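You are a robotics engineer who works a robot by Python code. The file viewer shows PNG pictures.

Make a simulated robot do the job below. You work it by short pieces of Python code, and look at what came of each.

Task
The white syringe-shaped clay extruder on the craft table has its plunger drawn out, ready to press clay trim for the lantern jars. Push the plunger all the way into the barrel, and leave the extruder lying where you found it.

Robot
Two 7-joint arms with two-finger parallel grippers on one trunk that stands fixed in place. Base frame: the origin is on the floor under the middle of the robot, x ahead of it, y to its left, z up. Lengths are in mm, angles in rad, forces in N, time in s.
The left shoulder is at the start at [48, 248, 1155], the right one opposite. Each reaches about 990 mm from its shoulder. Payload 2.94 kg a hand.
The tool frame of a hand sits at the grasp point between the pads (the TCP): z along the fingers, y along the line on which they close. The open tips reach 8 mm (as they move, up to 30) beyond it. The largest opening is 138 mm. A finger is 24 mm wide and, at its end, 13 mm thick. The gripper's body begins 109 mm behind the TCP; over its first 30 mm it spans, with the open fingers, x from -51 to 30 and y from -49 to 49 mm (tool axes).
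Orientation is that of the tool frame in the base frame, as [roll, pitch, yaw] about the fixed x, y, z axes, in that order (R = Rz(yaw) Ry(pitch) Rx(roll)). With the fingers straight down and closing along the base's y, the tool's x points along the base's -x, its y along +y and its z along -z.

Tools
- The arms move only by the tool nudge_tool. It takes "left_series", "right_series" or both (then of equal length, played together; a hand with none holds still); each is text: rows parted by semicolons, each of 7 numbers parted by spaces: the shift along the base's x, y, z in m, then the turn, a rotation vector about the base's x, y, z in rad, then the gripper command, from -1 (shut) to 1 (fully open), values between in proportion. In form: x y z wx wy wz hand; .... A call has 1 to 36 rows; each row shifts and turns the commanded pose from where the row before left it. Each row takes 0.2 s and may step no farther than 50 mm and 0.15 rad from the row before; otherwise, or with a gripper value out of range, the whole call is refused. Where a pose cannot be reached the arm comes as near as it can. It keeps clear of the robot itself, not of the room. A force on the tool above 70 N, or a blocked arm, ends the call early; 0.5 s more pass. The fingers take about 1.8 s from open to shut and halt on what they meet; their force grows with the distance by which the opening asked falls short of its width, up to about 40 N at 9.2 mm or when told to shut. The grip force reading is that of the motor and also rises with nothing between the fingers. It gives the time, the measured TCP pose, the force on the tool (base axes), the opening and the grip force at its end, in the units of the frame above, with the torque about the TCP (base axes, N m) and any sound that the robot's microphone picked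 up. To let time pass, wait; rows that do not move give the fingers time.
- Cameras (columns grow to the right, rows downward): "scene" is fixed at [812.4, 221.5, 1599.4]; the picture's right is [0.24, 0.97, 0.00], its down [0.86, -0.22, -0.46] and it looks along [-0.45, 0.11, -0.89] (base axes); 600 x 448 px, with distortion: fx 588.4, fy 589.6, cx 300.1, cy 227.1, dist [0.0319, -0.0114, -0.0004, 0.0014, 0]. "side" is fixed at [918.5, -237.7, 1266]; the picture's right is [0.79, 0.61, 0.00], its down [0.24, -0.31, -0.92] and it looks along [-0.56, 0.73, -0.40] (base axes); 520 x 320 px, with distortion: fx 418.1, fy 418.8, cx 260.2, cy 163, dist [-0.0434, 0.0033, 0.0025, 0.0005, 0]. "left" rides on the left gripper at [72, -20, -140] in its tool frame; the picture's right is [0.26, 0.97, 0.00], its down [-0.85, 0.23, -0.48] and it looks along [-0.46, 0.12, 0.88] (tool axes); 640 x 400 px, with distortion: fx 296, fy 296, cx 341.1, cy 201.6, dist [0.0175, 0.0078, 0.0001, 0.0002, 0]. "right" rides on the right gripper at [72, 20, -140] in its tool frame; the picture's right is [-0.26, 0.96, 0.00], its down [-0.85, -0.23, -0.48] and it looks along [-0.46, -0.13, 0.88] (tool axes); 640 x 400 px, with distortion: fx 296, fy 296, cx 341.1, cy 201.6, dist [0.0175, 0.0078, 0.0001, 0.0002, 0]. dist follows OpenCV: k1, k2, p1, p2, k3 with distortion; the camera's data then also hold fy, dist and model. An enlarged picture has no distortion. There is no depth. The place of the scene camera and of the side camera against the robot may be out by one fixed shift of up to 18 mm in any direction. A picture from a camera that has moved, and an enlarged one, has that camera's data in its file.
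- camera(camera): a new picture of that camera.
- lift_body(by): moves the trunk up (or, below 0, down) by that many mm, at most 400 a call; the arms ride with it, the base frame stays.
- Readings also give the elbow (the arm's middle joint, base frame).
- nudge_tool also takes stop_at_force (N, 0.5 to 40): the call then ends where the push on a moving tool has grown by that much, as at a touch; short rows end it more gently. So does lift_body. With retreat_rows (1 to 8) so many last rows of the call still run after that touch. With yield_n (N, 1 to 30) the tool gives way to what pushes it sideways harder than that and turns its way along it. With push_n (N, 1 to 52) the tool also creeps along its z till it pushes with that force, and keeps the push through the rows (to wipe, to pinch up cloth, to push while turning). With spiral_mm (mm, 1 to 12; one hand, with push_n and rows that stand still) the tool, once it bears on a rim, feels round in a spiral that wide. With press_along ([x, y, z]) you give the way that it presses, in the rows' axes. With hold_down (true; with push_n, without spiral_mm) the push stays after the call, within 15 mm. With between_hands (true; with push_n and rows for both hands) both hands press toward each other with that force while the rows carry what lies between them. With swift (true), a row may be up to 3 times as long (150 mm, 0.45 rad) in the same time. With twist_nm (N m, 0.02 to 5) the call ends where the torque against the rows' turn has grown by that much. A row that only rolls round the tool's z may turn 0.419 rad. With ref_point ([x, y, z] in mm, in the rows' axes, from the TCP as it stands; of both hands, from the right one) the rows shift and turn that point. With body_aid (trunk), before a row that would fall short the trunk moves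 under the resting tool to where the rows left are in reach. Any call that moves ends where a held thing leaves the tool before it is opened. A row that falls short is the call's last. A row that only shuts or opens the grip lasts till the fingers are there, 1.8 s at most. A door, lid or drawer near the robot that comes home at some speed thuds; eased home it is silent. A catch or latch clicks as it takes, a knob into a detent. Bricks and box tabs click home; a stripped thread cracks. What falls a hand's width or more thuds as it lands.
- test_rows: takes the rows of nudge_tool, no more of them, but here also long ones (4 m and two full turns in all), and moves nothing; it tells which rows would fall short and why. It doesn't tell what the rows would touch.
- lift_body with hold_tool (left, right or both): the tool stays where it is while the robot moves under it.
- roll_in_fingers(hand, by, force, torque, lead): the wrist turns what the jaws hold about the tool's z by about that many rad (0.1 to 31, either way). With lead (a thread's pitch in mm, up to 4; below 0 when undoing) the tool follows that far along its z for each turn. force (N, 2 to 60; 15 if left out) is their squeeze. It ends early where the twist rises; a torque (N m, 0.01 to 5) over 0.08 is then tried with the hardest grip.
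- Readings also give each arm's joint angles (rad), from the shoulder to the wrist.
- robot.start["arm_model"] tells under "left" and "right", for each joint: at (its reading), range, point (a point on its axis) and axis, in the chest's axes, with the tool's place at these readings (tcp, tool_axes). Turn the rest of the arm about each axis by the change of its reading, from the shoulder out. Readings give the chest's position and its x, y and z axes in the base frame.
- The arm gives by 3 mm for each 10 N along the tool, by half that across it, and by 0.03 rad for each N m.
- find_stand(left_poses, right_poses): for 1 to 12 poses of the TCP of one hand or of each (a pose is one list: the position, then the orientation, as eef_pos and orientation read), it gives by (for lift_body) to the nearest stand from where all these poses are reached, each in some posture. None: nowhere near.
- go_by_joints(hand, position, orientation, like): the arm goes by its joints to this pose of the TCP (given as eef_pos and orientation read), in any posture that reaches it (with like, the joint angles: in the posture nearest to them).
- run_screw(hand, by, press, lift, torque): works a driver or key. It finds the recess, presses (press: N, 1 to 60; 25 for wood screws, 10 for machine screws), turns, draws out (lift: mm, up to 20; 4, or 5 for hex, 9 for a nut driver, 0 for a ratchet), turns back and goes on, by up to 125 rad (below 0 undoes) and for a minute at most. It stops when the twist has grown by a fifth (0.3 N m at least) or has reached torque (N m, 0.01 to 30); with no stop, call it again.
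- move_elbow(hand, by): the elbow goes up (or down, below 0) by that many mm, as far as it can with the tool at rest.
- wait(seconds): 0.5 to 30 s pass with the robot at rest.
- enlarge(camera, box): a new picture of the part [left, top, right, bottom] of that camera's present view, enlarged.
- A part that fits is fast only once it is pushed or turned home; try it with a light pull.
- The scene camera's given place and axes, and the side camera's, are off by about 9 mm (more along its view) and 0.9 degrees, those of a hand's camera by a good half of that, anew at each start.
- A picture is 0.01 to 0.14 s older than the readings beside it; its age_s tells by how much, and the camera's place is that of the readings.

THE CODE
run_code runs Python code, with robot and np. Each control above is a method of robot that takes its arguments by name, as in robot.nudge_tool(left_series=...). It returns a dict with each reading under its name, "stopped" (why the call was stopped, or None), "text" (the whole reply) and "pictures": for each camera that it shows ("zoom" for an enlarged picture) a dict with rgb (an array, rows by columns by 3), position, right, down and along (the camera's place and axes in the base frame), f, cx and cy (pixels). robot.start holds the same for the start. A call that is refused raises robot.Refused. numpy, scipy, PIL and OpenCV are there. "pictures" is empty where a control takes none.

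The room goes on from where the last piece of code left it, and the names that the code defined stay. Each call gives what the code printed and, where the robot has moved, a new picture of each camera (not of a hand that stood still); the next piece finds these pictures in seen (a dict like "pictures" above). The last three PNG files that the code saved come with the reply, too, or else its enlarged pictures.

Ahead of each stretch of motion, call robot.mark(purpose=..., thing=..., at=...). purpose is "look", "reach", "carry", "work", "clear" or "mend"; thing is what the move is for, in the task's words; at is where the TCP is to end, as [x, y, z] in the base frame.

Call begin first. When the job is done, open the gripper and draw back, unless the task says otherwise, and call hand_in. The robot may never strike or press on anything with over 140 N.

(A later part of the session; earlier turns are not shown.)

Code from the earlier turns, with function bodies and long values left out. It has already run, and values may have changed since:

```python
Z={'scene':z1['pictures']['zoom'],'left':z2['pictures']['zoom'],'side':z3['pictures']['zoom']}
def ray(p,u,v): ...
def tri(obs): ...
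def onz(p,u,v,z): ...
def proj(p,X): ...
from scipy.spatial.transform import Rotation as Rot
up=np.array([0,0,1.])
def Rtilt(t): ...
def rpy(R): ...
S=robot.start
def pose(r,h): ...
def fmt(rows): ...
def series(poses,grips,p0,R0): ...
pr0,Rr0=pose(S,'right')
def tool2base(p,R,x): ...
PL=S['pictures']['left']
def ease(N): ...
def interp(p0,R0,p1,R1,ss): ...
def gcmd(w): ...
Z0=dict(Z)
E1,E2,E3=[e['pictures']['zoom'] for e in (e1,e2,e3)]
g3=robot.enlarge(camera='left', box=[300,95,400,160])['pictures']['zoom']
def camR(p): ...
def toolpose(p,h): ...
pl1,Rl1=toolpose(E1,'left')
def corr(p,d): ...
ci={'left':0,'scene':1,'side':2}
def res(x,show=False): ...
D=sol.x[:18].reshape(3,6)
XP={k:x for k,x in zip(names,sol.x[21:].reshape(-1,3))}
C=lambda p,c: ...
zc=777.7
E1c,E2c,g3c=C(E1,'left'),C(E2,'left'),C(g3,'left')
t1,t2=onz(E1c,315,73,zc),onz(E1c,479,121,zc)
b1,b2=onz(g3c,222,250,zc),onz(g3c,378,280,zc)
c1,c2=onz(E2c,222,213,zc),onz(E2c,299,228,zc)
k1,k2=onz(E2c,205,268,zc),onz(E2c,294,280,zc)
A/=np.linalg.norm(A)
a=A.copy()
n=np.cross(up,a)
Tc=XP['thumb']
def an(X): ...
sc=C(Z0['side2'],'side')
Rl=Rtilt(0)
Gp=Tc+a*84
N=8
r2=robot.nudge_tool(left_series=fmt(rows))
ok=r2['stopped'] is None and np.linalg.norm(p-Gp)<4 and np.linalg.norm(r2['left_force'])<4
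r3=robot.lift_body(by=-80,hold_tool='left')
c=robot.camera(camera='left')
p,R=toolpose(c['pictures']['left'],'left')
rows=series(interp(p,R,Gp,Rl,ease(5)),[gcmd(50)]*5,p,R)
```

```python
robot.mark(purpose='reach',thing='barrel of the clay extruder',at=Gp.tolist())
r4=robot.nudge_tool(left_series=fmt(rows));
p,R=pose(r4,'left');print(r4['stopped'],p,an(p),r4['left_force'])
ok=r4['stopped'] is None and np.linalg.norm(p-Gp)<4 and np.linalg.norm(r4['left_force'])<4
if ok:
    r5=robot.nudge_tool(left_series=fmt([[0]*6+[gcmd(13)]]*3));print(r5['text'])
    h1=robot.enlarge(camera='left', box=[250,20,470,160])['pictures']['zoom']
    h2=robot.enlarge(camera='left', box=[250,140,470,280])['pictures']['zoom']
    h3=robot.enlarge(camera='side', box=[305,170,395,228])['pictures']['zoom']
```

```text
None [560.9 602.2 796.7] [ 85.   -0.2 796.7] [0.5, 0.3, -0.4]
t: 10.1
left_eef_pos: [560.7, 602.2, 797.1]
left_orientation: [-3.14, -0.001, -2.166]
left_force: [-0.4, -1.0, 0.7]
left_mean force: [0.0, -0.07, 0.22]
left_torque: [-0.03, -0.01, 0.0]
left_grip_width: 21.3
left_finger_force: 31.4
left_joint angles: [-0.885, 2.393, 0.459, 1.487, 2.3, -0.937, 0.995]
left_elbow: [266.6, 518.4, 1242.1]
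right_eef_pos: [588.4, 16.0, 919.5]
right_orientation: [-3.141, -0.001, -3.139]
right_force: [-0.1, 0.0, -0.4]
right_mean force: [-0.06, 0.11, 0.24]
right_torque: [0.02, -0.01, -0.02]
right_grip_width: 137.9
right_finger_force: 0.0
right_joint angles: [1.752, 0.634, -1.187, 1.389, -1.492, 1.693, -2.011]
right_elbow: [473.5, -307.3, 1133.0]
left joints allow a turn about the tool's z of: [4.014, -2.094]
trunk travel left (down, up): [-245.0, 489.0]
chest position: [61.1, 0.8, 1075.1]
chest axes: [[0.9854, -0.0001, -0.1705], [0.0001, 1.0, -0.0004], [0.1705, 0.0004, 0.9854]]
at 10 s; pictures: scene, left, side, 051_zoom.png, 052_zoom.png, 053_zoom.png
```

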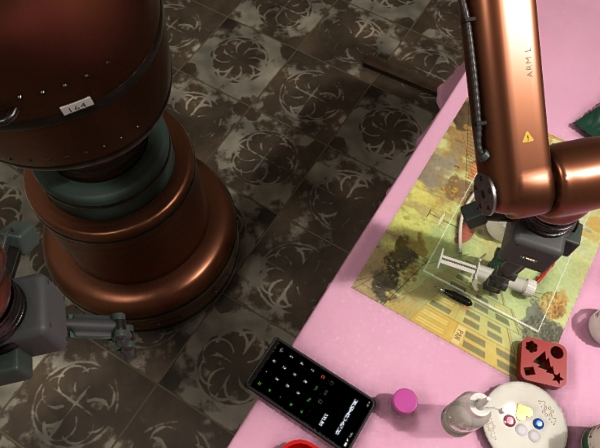

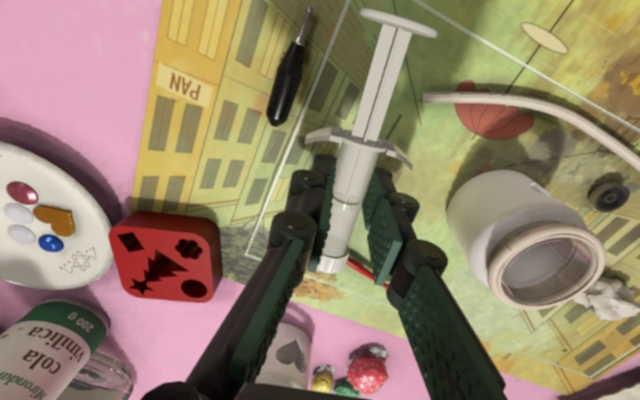

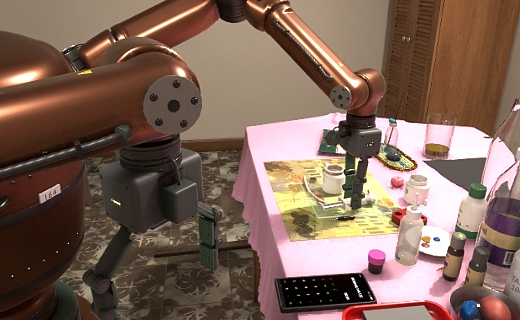

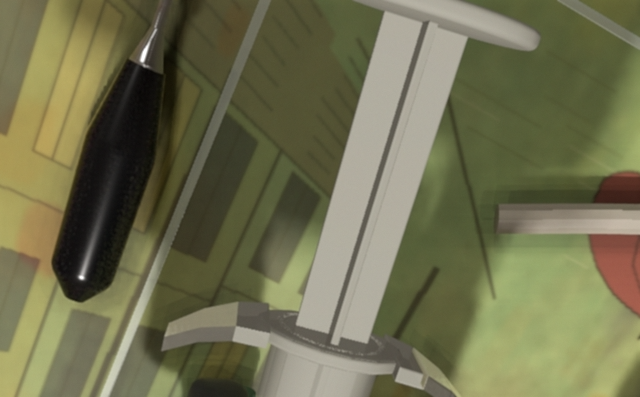

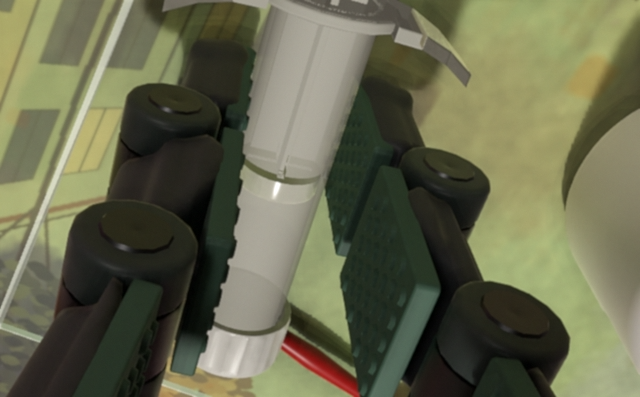

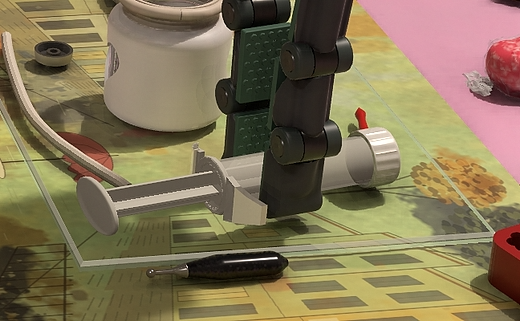

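```python
c=robot.camera(camera='left');pG,RG=toolpose(c['pictures']['left'],'left');print(pG,np.degrees(rpy(RG)))
h0=robot.enlarge(camera='left', box=[300,0,460,100])['pictures']['zoom']
pr,Rr_=pose(r5,'right')
def plan(back,lift,tr,gap=25,N=18):
    Rr=Rot.from_rotvec(-n*np.radians(tr)).as_matrix()@Rr0
    d=-a*back+up*lift
    s=ease(N)
    L=[]
    for i in range(1,N+1):
        sz=(1-np.cos(np.pi*min(1,i/10)))/2; sx=(1-np.cos(np.pi*np.clip((i-3)/10,0,1)))/2
        L.append((pG+up*lift*sz-a*back*sx,RG))
    Pr=Tc+d-a*(gap+1.5)-Rr[:,2]*29
    Rp=interp(pr,Rr_,Pr,Rr,s)
    return L,Rp,Pr,Rr
for back,lift,tr in ((0,80,90),(30,80,90),(50,80,90),(70,80,90),(30,80,80)):
    L,Rp,Pr,Rr=plan(back,lift,tr)
    ext=[(Pr+a*k,Rr) for k in (20,40,60,80,95)]
    r=robot.test_rows(left_series=fmt(series(L+[L[-1]]*5,[gcmd(13)]*23,pG,RG)),right_series=fmt(series(Rp+ext,[-1]*23,pr,Rr_)))
    print(back,lift,tr,Pr,r['text'])
```

```text
[560.  602.2 798.6] [ 179.9   -0.1 -124. ]
0 80 90 [482.8 485.4 857.3] right hand would fall short: row 23 (row 23: joint 2 at its end (1 is at the shoulder); short by 7.0 mm and 0.0 rad; another posture of the arm reaches the last pose; with body_aid the robot looks for a place from which the rows are in reach)
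30 80 90 [466.2 460.5 857.3] every row is in reach
50 80 90 [455.1 443.8 857.3] every row is in reach
70 80 90 [444.  427.2 857.3] every row is in reach
30 80 80 [466.4 460.8 862.4] every row is in reach
at 10 s; pictures: scene, side, 056_zoom.png
```

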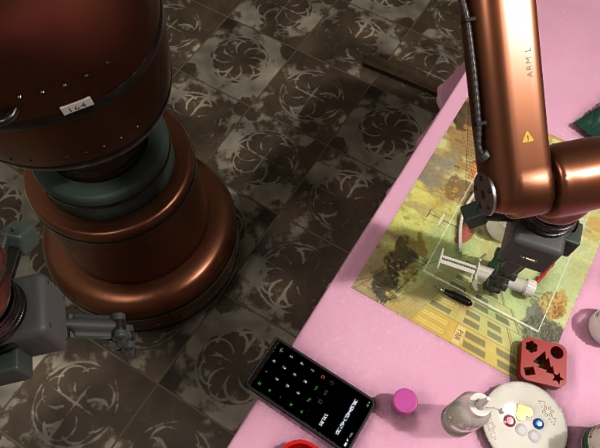

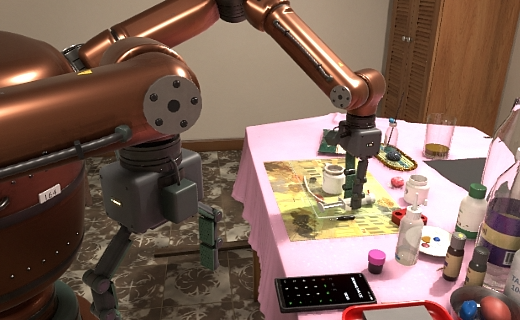

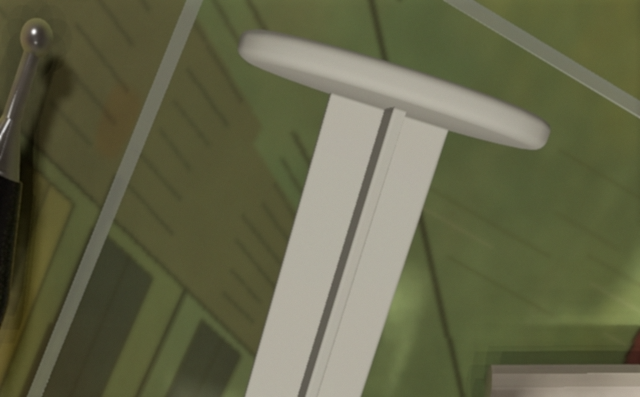

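```python
BACK,LIFT=45,90
L,Rp,Pr,Rr=plan(BACK,LIFT,90)
ls=series(L,[gcmd(13)]*18,pG,RG);rs=series(Rp,[-1]*18,pr,Rr_)
ext=[(Pr+a*k,Rr) for k in (20,40,60,80,95)]
t=robot.test_rows(left_series=fmt(series(L+[L[-1]]*5,[gcmd(13)]*23,pG,RG)),right_series=fmt(series(Rp+ext,[-1]*23,pr,Rr_)))['text'];print(t)
if t.startswith('every row'):
    robot.mark(purpose='carry',thing='clay extruder, up to the right fingertips',at=L[-1][0].tolist())
    r6=robot.nudge_tool(left_series=fmt(ls),right_series=fmt(rs));print(r6['text']);print(Pr,L[-1][0])
```

```text
every row is in reach
t: 16.9
left_eef_pos: [535.4, 565.7, 886.3]
left_orientation: [-3.14, -0.003, -2.166]
left_force: [0.5, 0.9, -1.3]
left_torque: [0.0, 0.01, 0.0]
left_grip_width: 21.3
left_finger_force: 31.2
left_joint angles: [-0.452, 2.276, 0.307, 1.709, 2.185, -1.124, 1.164]
left_elbow: [203.9, 534.6, 1277.2]
right_eef_pos: [460.5, 446.6, 868.9]
right_orientation: [1.574, 0.59, 2.558]
right_force: [0.6, 0.1, 0.1]
right_torque: [-0.01, 0.04, 0.01]
right_grip_width: 0.0
right_finger_force: 20.6
right_joint angles: [2.227, -0.276, -2.257, 1.504, -0.147, -1.229, -2.473]
right_elbow: [364.9, 22.8, 1151.1]
left joints allow a turn about the tool's z of: [4.189, -2.094]
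right joints allow a turn about the tool's z of: [4.363, -0.698]
trunk travel left (down, up): [-245.0, 489.0]
chest position: [61.3, 1.3, 1074.9]
chest axes: [[0.9853, -0.0002, -0.1708], [0.0, 1.0, -0.001], [0.1708, 0.0009, 0.9853]]
[457.9 448.  867.3] [535.  564.7 888.6]
at 17 s; pictures: scene, right, left, side
```

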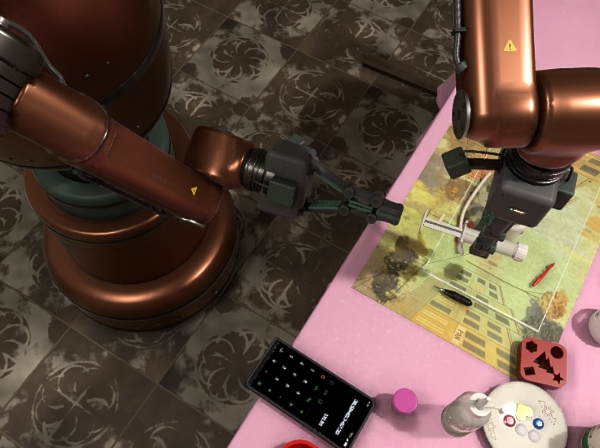

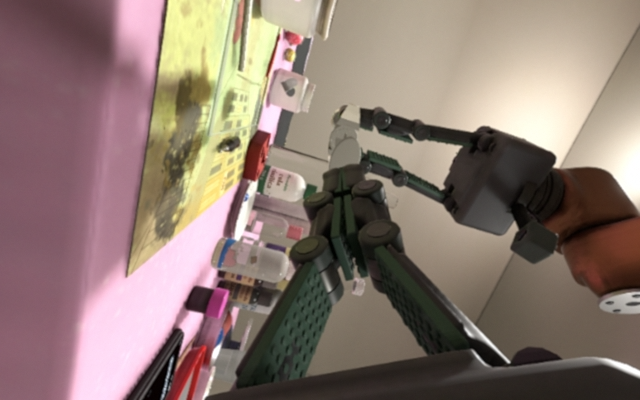

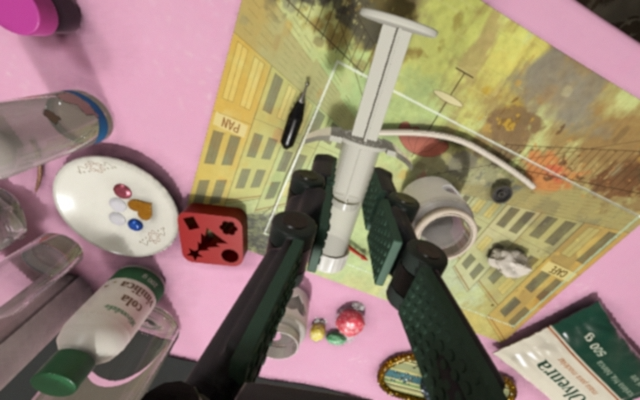

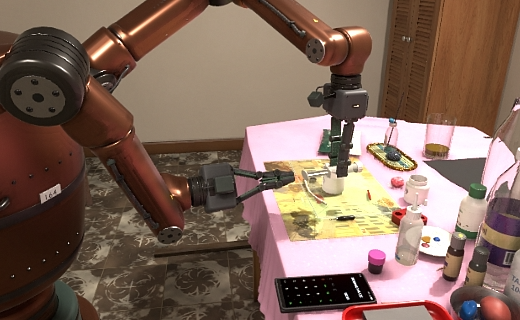

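```python
m1=robot.enlarge(camera='scene', box=[365,180,495,277])['pictures']['zoom']
m2=robot.enlarge(camera='side', box=[265,150,365,212])['pictures']['zoom']
m3=robot.enlarge(camera='right', box=[270,95,430,215])['pictures']['zoom']
pl,Rl_=toolpose(robot.camera(camera='left')['pictures']['left'],'left')
pr2,Rr2=toolpose(m3,'right')
Tt=RG.T@(Tc-pG)
Tn=pl+Rl_@Tt
tip=pr2+Rr2[:,2]*29
print(pl,pr2,Tn,tip,[(tip-Tn)@v for v in (a,n,up)],np.degrees(np.arccos(Rr2[:,2]@a)))
for p,c in ((m1,'scene'),(m2,'side')): print(c,proj(C(p,c),Tn),proj(C(p,c),tip))
print(proj(m3,Tn),proj(m3,tip))
```

```text
[533.3 565.2 888. ] [458.1 444.8 868.8] [487.  494.5 866.9] [474.2 468.9 868.7] [np.float64(-28.352636149152875), np.float64(-3.4812120737365175), np.float64(1.7998112241190256)] 0.08368905591312582
scene [263.3 189.6] [170.6 167.6]
side [204.3 132.2] [147.  140.9]
[296.7 202.2] [300.5 273.5]
at 17 s; pictures: 066_zoom.png, 067_zoom.png, 068_zoom.png
```

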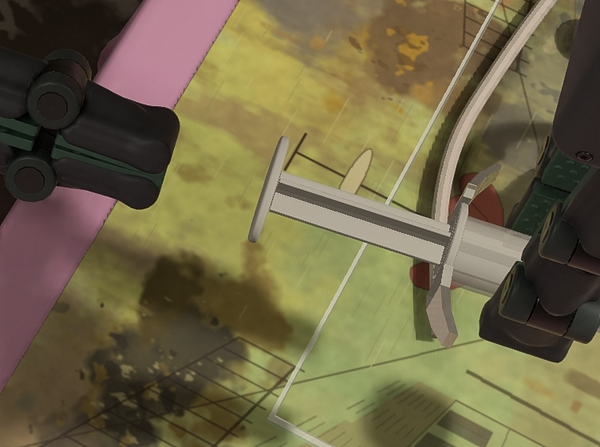

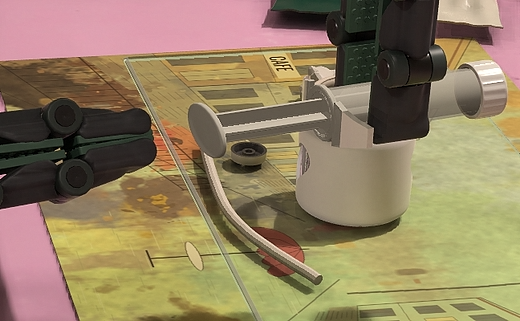

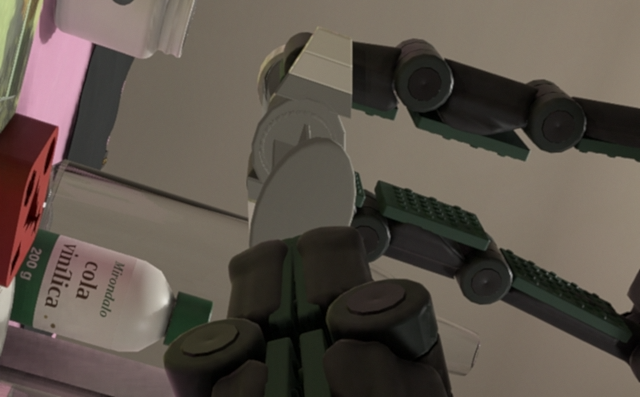

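```python
def push_rows(steps,extra=None):
    rows=[]
    for i,s in enumerate(steps):
        d=a*s+(extra[i] if extra is not None and i<len(extra) else 0)
        rows.append(list(d/1000)+[0,0,0,-1])
    return rows
rows=push_rows([5]*12,[(n*1.8-up*1.2)/4]*4)
t=robot.test_rows(right_series=fmt(rows+push_rows([5]*6)))['text'];print(t)
if t.startswith('every row'):
    robot.mark(purpose='work',thing='plunger of the clay extruder',at=(pr2+a*60+n*1.8-up*1.2).tolist())
    r7=robot.nudge_tool(right_series=fmt(rows),stop_at_force=25);print(r7['text'])
    p,R=pose(r7,'right');print('travel',(p-pr2)@a,'F along',np.array(r7['right_force'])@a,np.array(r7['left_force'])@a)
    robot.enlarge(camera='scene', box=[410,185,540,282])
    robot.enlarge(camera='left', box=[230,20,510,195])
    robot.enlarge(camera='left', box=[250,150,460,281])
```

```text
every row is in reach
t: 20.0
left_eef_pos: [535.7, 566.0, 886.6]
left_orientation: [-3.139, -0.003, -2.164]
left_force: [1.2, 1.4, 0.6]
left_torque: [-0.05, 0.01, 0.04]
left_grip_width: 21.3
left_finger_force: 30.9
left_joint angles: [-0.469, 2.281, 0.314, 1.703, 2.189, -1.117, 1.161]
left_elbow: [206.5, 536.4, 1282.0]
right_eef_pos: [490.3, 498.2, 868.1]
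right_orientation: [1.574, 0.59, 2.558]
right_force: [0.1, -1.7, -0.9]
right_torque: [-0.03, -0.02, 0.0]
right_grip_width: 0.0
right_finger_force: 34.2
right_joint angles: [2.077, -0.312, -2.21, 1.227, -0.209, -1.038, -2.56]
right_elbow: [373.7, 21.7, 1106.4]
right joints allow a turn about the tool's z of: [3.665, -0.698]
trunk travel left (down, up): [-245.0, 489.0]
chest position: [60.7, 1.8, 1076.1]
chest axes: [[0.9857, -0.0002, -0.1683], [0.0, 1.0, -0.001], [0.1683, 0.001, 0.9857]]
travel 62.291482391183436 F along -1.3591633939929209 1.8304786442303573
at 20 s; pictures: scene, right, side, 072_zoom.png, 073_zoom.png, 074_zoom.png
```

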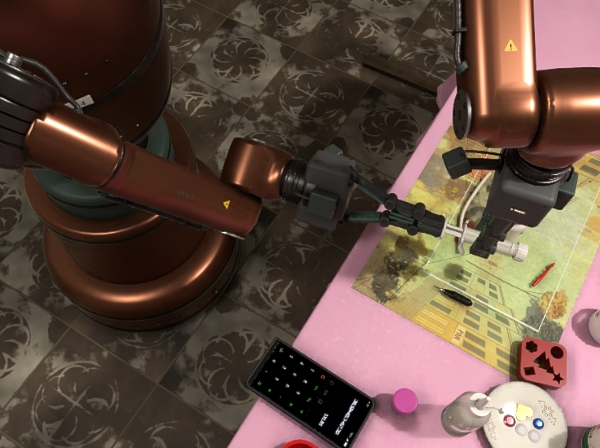

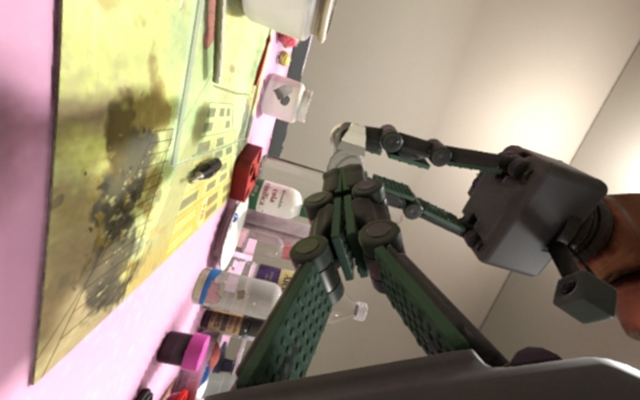

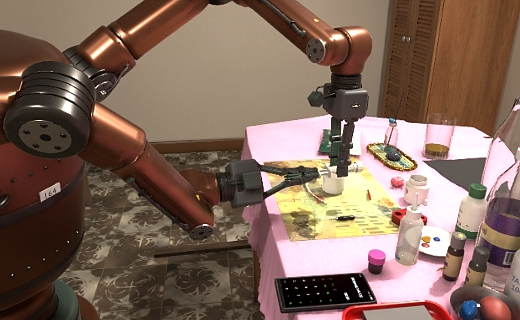

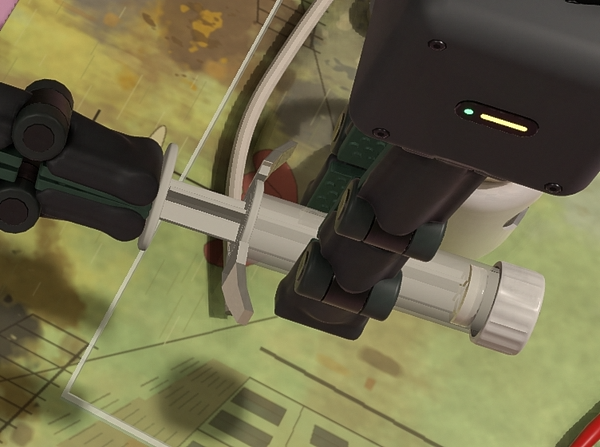

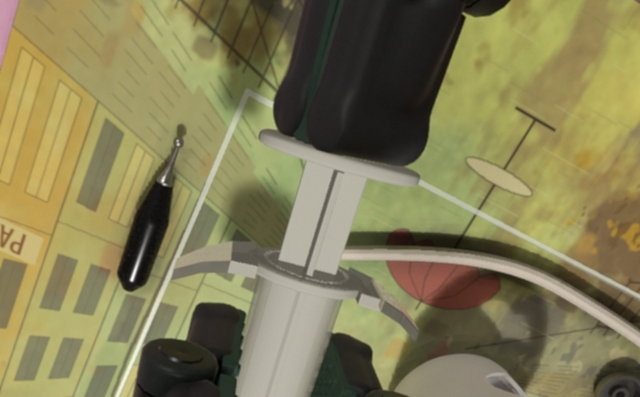

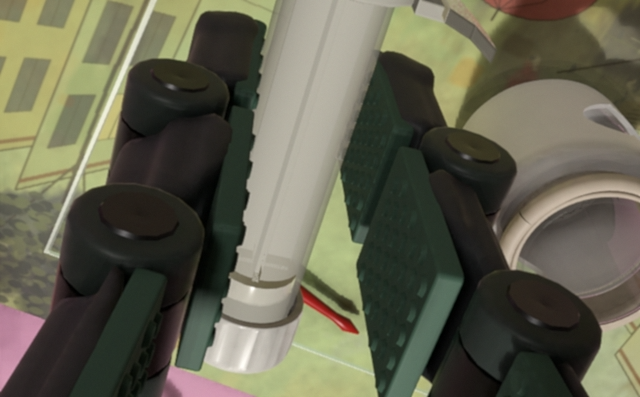

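```python
p7,_=pose(r7,'right')
rows=push_rows([2]*15)
robot.mark(purpose='work',thing='plunger of the clay extruder',at=(p7+a*20).tolist())
r8=robot.nudge_tool(right_series=fmt(rows),stop_at_force=12);print(r8['text'])
p,R=pose(r8,'right');print('travel',(p-p7)@a,'F along',np.array(r8['right_force'])@a,np.array(r8['left_force'])@a)
q1=robot.enlarge(camera='scene', box=[430,200,540,282])['pictures']['zoom']
q2=robot.enlarge(camera='left', box=[270,60,470,185])['pictures']['zoom']
q3=robot.enlarge(camera='side', box=[295,150,375,199])['pictures']['zoom']
```

```text
t: 22.7
left_eef_pos: [536.2, 569.3, 885.6]
left_orientation: [-3.141, 0.008, -2.165]
left_force: [0.2, 1.7, -0.5]
left_torque: [0.01, -0.06, 0.02]
left_grip_width: 21.3
left_finger_force: 30.8
left_joint angles: [-0.466, 2.281, 0.309, 1.702, 2.176, -1.11, 1.166]
left_elbow: [204.0, 534.8, 1278.0]
right_eef_pos: [497.8, 511.1, 866.0]
right_orientation: [1.571, 0.591, 2.556]
right_force: [0.1, -1.4, -0.4]
right_torque: [0.03, 0.01, -0.03]
right_grip_width: 0.0
right_finger_force: 33.8
right_joint angles: [2.021, -0.325, -2.183, 1.14, -0.239, -0.984, -2.597]
right_elbow: [371.4, 22.7, 1086.0]
right joints allow a turn about the tool's z of: [3.491, -0.524]
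trunk travel left (down, up): [-247.0, 488.0]
chest position: [60.8, 1.1, 1076.1]
chest axes: [[0.9856, -0.0002, -0.1691], [0.0, 1.0, -0.0011], [0.1691, 0.0011, 0.9856]]
stopped in row 11 (right hand): the force on the tool changed by as much as was asked; the commanded pose now lies on the row's line, as far along as the tool got
travel 14.893832049118819 F along -1.1095243200643143 1.5255374688004693
at 23 s; pictures: scene, right, left, side, 077_zoom.png, 078_zoom.png, 079_zoom.png
```

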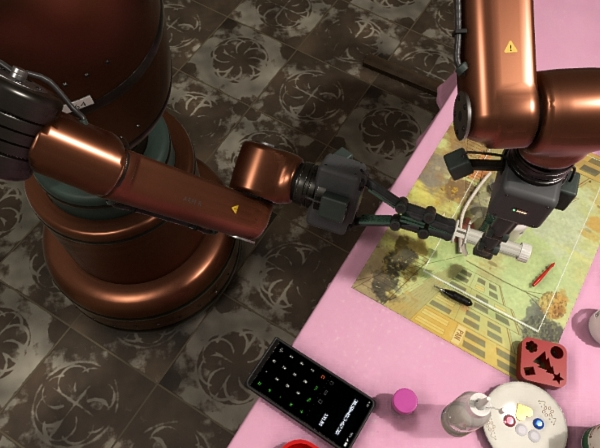

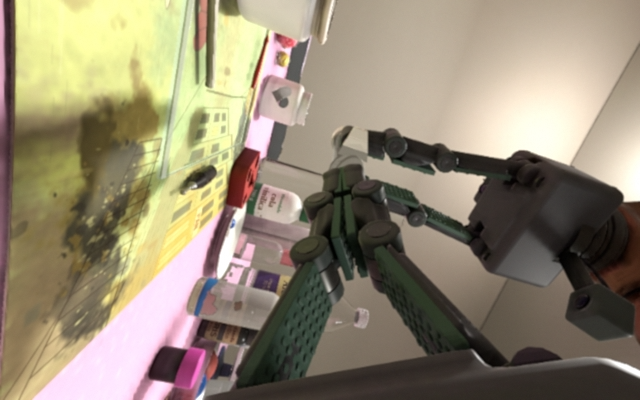

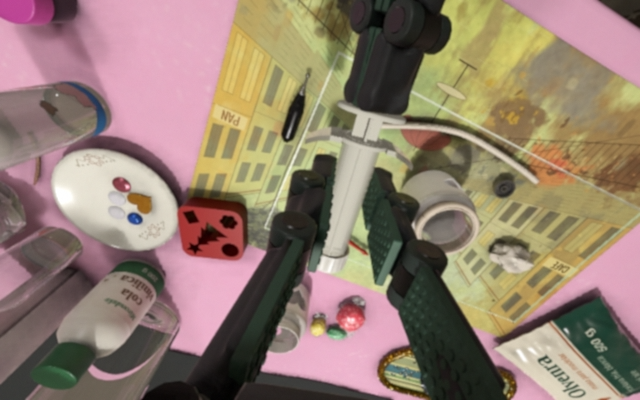

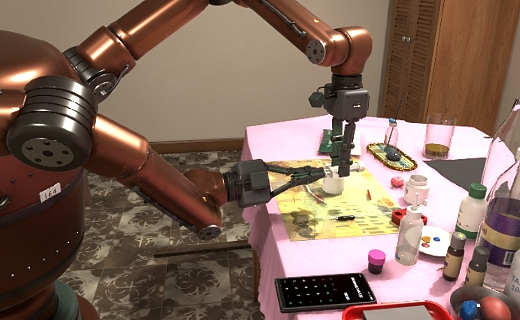

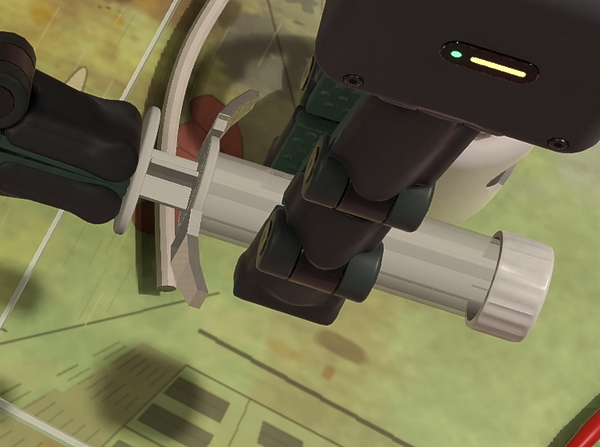

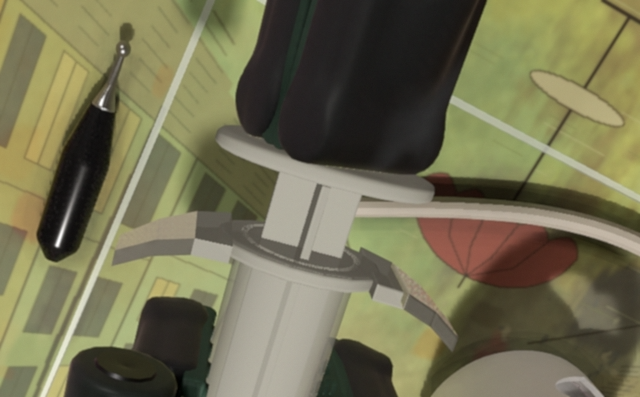

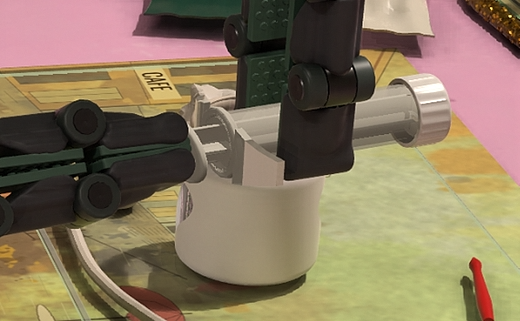

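```python
def along_on_axis(pic,u,v,P0,A):
    o,d=ray(pic,u,v); M=np.c_[A,-d]; s=np.linalg.lstsq(M,o-P0,rcond=None)[0]; return round(s[0],1)
pl,Rl_=toolpose(q2,'left');Tn=pl+Rl_@Tt;An=Rl_@RG.T@a
qc=C(q1,'scene')
now_={k:along_on_axis(qc,*uv,Tn,An) for k,uv in dict(thumb=(137,171),flange=(199,189),capstart=(485,280),capend=(538,296)).items()};print(now_)
sc0=C(Z['scene'],'scene')
print({k:along_on_axis(sc0,*uv,Tc,a) for k,uv in dict(thumb=(81,195),flange=(228,245),pistonback=(320,272),pistonfront=(331,276),capstart=(418,304),capend=(454,315)).items()})
qc=C(q2,'left');print([along_on_axis(qc,*uv,Tn,An) for uv in ((326,165),(302,257))])
w1=robot.enlarge(camera='left', box=[285,215,385,285])
w2=robot.enlarge(camera='scene', box=[490,225,550,270])
w3=robot.enlarge(camera='side', box=[340,153,385,181])
```

```text
{'thumb': np.float64(42.3), 'flange': np.float64(58.2), 'capstart': np.float64(130.5), 'capend': np.float64(143.6)}
{'thumb': np.float64(-0.0), 'flange': np.float64(56.8), 'pistonback': np.float64(91.3), 'pistonfront': np.float64(95.5), 'capstart': np.float64(128.0), 'capend': np.float64(141.3)}
[np.float64(41.2), np.float64(56.8)]
at 23 s; pictures: 081_zoom.png, 082_zoom.png, 083_zoom.png
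```

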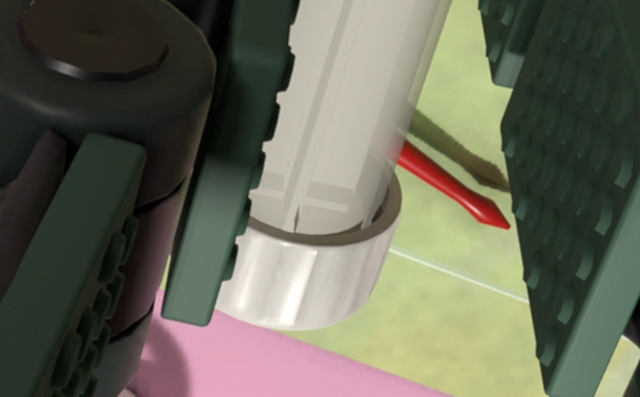

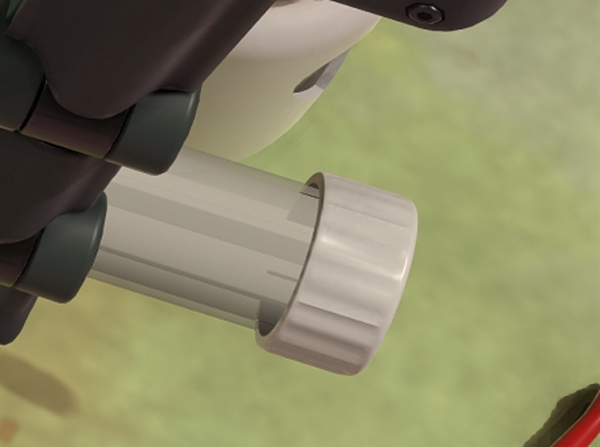

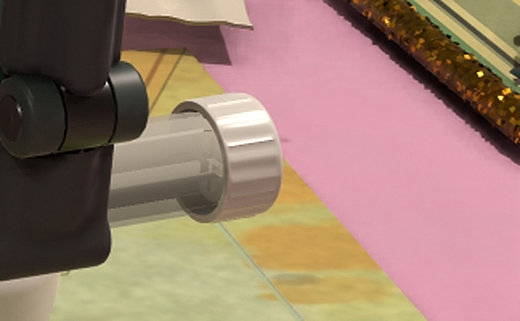

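```python
pG_read,RG_read=pose(r5,'left')
p8,R8=pose(r8,'left');pr8,Rr8=pose(r8,'right')
print(p8,pl,pG_read,pG)
start=(p8+pl)/2;goal=(pG_read+pG)/2+up*6
N=12;L=[]
w=Rot.from_matrix(RG_read@R8.T).as_rotvec()
for i in range(1,N+1):
    sx=(1-np.cos(np.pi*min(1,i/8)))/2; sz=(1-np.cos(np.pi*np.clip((i-1)/11,0,1)))/2
    d=goal-start
    L.append((start+np.array([d[0]*sx,d[1]*sx,d[2]*sz]),Rot.from_rotvec(w*sx).as_matrix()@R8))
Rp=interp(pr8,Rr8,pr8-a*130+up*25,Rr8,ease(N))
ls=series(L,[gcmd(13)]*N,start,R8);rs=series(Rp,[-1]*N,pr8,Rr8)
down=[[0,0,-0.0015,0,0,0,gcmd(13)]]*6
t=robot.test_rows(left_series=fmt(ls+down),right_series=fmt(rs+[[0]*6+[-1]]*6))['text'];print(t)
if t.startswith('every row'):
    robot.mark(purpose='carry',thing='clay extruder, back to where it lay',at=pG_read.tolist())
    r9=robot.nudge_tool(left_series=fmt(ls),right_series=fmt(rs));print(r9['stopped'],r9['left_eef_pos'],r9['left_force'],r9['left_grip_width'])
    p9,_=pose(r9,'left')
    if r9['stopped'] is None and np.linalg.norm((p9-pG_read)[:2])<4:
        r10=robot.nudge_tool(left_series=fmt(down),stop_at_force=3);print(r10['text'])
    robot.enlarge(camera='side', box=[305,170,395,228])
    robot.enlarge(camera='left', box=[230,70,490,290])
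```

```text
[536.2 569.3 885.6] [536.7 567.7 887. ] [560.7 602.2 797.1] [560.  602.2 798.6]
every row is in reach
None [559.5, 602.8, 802.2] [0.1, 0.1, -0.7] 21.3
t: 27.6
left_eef_pos: [561.6, 601.7, 797.5]
left_orientation: [-3.138, 0.002, -2.165]
left_force: [0.4, -0.8, 0.6]
left_torque: [-0.02, 0.04, -0.01]
left_grip_width: 21.3
left_finger_force: 30.3
left_joint angles: [-0.895, 2.386, 0.473, 1.489, 2.285, -0.934, 1.005]
left_elbow: [266.3, 521.9, 1243.4]
right_eef_pos: [425.2, 404.7, 889.7]
right_orientation: [1.571, 0.591, 2.556]
right_force: [-1.4, 1.0, 0.8]
right_torque: [0.0, -0.01, 0.01]
right_grip_width: 0.0
right_finger_force: 20.2
right_joint angles: [2.11, -0.129, -2.128, 1.724, -0.244, -1.351, -2.702]
right_elbow: [405.2, -20.4, 1143.0]
left joints allow a turn about the tool's z of: [4.014, -2.094]
trunk travel left (down, up): [-247.0, 487.0]
chest position: [60.8, 0.9, 1076.1]
chest axes: [[0.9856, -0.0001, -0.169], [0.0, 1.0, -0.0009], [0.169, 0.0009, 0.9856]]
stopped in row 6 (left hand): the force on the tool changed by as much as was asked; the commanded pose now lies on the row's line, as far along as the tool got
at 28 s; pictures: scene, right, left, side, 087_zoom.png, 088_zoom.png
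```

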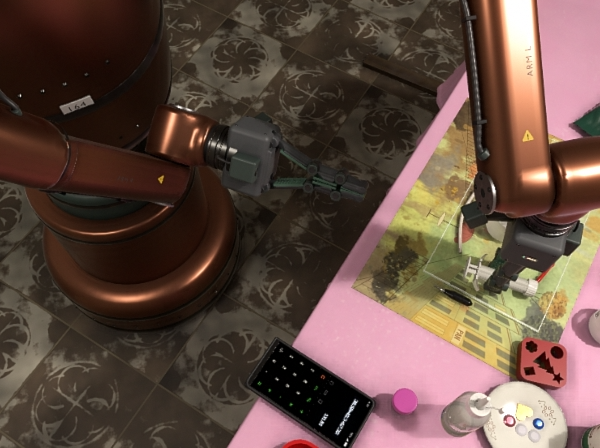

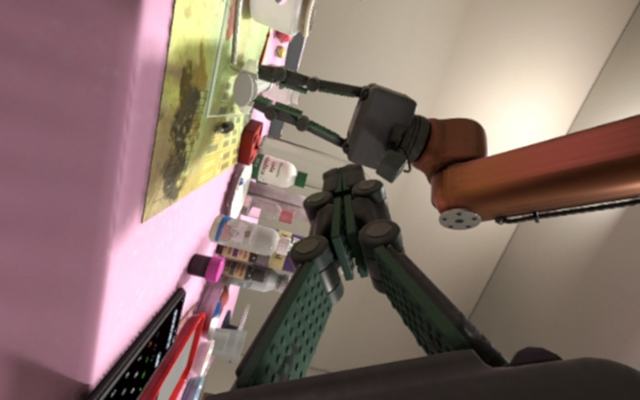

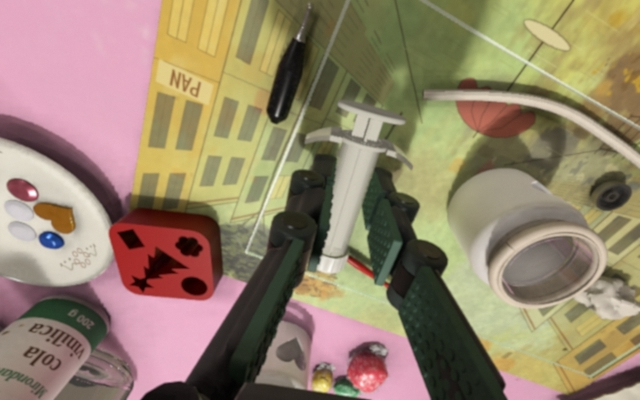

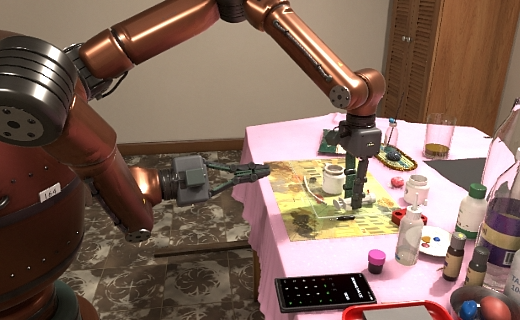

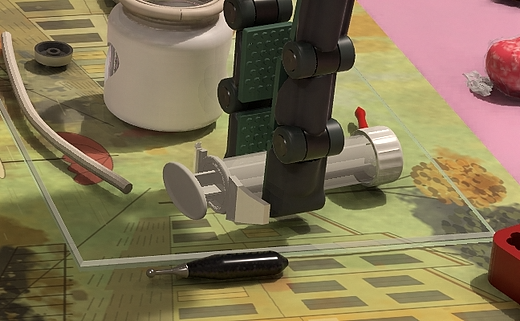

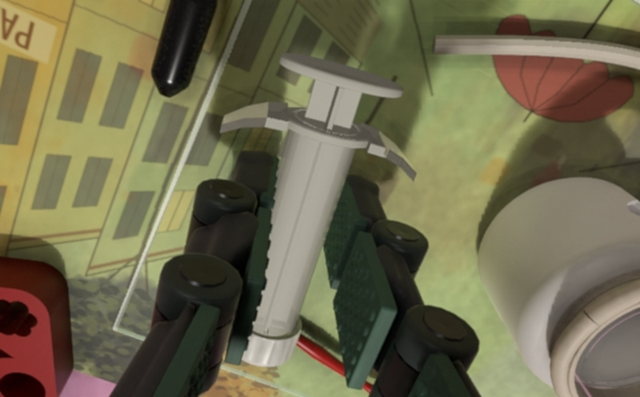

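```python
p10,R10=pose(r10,'left');pr10,Rr10=pose(r10,'right')
N=10
end=p10+up*150-a*20
L=[(p10,R10)]*3+[(p10+up*150*s-a*20*s**3,R10) for s in ease(N)]
gl=[gcmd(48)]*3+[gcmd(48) if s<0.55 else 1 for s in ease(N)]
Rp=interp(pr10,Rr10,pr10-a*50+up*30,Rr10,ease(N+3))
ls=series(L,gl,p10,R10);rs=series(Rp,[1]*(N+3),pr10,Rr10)
t=robot.test_rows(left_series=fmt(ls),right_series=fmt(rs))['text'];print(t)
if t.startswith('every row'):
    robot.mark(purpose='clear',thing='clay extruder',at=end.tolist())
    r11=robot.nudge_tool(left_series=fmt(ls),right_series=fmt(rs));print(r11['text'])
    y1=robot.enlarge(camera='scene', box=[420,210,570,322])['pictures']['zoom']
    y2=robot.enlarge(camera='side', box=[290,170,390,232])
    y3=robot.enlarge(camera='left', box=[260,80,440,230])
```

```text
every row is in reach
t: 32.5
left_eef_pos: [550.2, 586.8, 947.4]
left_orientation: [-3.141, 0.0, -2.163]
left_force: [-0.2, 0.3, 0.2]
left_torque: [0.0, 0.0, 0.04]
left_grip_width: 138.1
left_finger_force: 0.1
left_joint angles: [-0.454, 2.279, 0.398, 1.552, 2.218, -1.286, 1.091]
left_elbow: [205.6, 533.0, 1281.3]
right_eef_pos: [396.7, 361.1, 921.3]
right_orientation: [1.571, 0.589, 2.556]
right_force: [0.1, -0.6, 1.6]
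right_torque: [-0.01, 0.02, -0.04]
right_grip_width: 137.8
right_finger_force: 0.0
right_joint angles: [2.157, -0.051, -2.094, 1.941, -0.236, -1.468, -2.745]
right_elbow: [416.0, -38.9, 1173.8]
left joints allow a turn about the tool's z of: [4.189, -2.094]
right joints allow a turn about the tool's z of: [4.189, -1.047]
trunk travel left (down, up): [-247.0, 487.0]
chest position: [60.8, 0.9, 1076.1]
chest axes: [[0.9856, -0.0001, -0.1691], [0.0, 1.0, -0.0009], [0.1691, 0.0009, 0.9856]]
at 32 s; pictures: scene, right, left, side, 092_zoom.png, 093_zoom.png, 094_zoom.png
```

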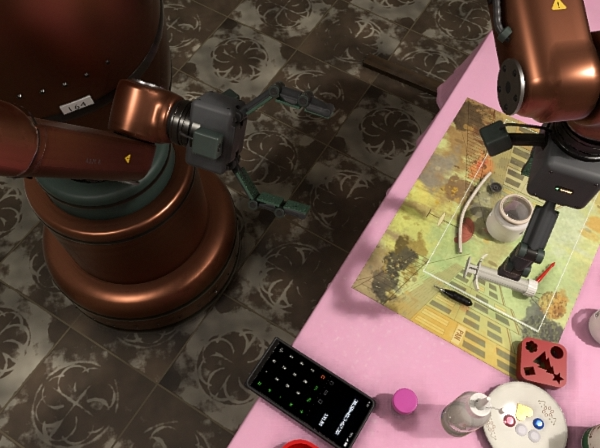

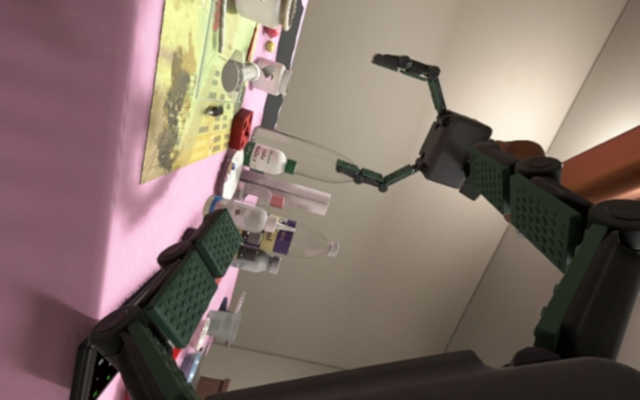

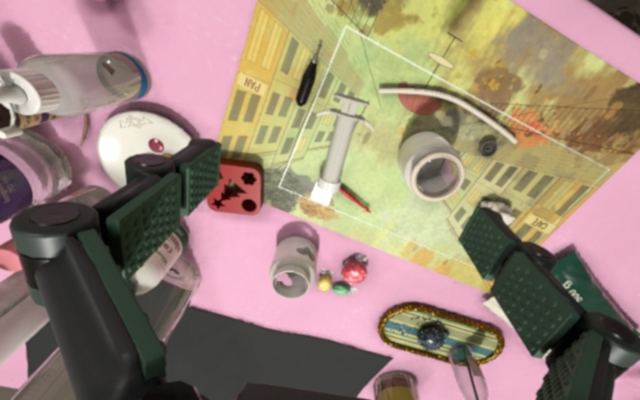

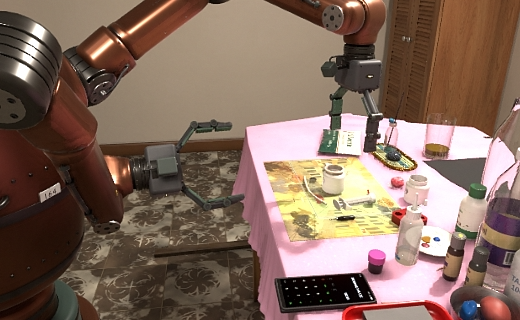

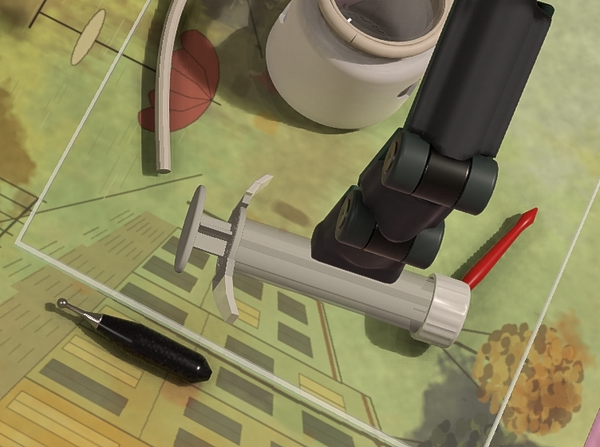

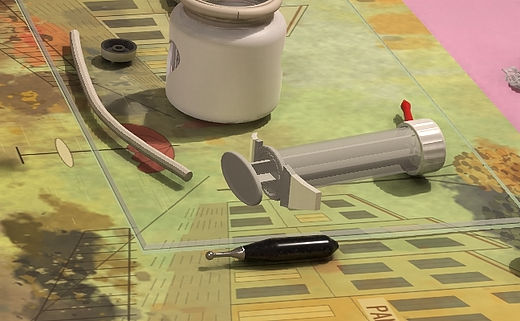

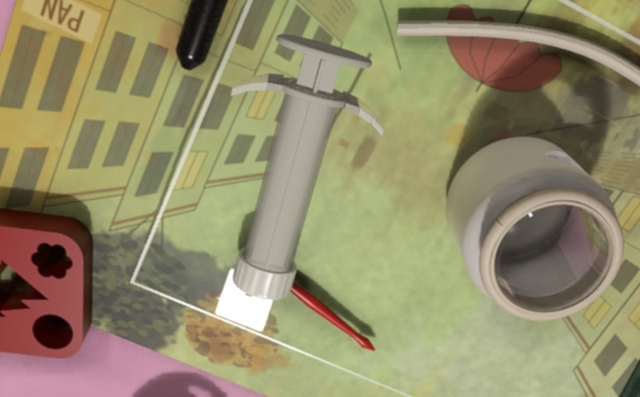

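Request:
hand_in()

```text
Handed in.
```

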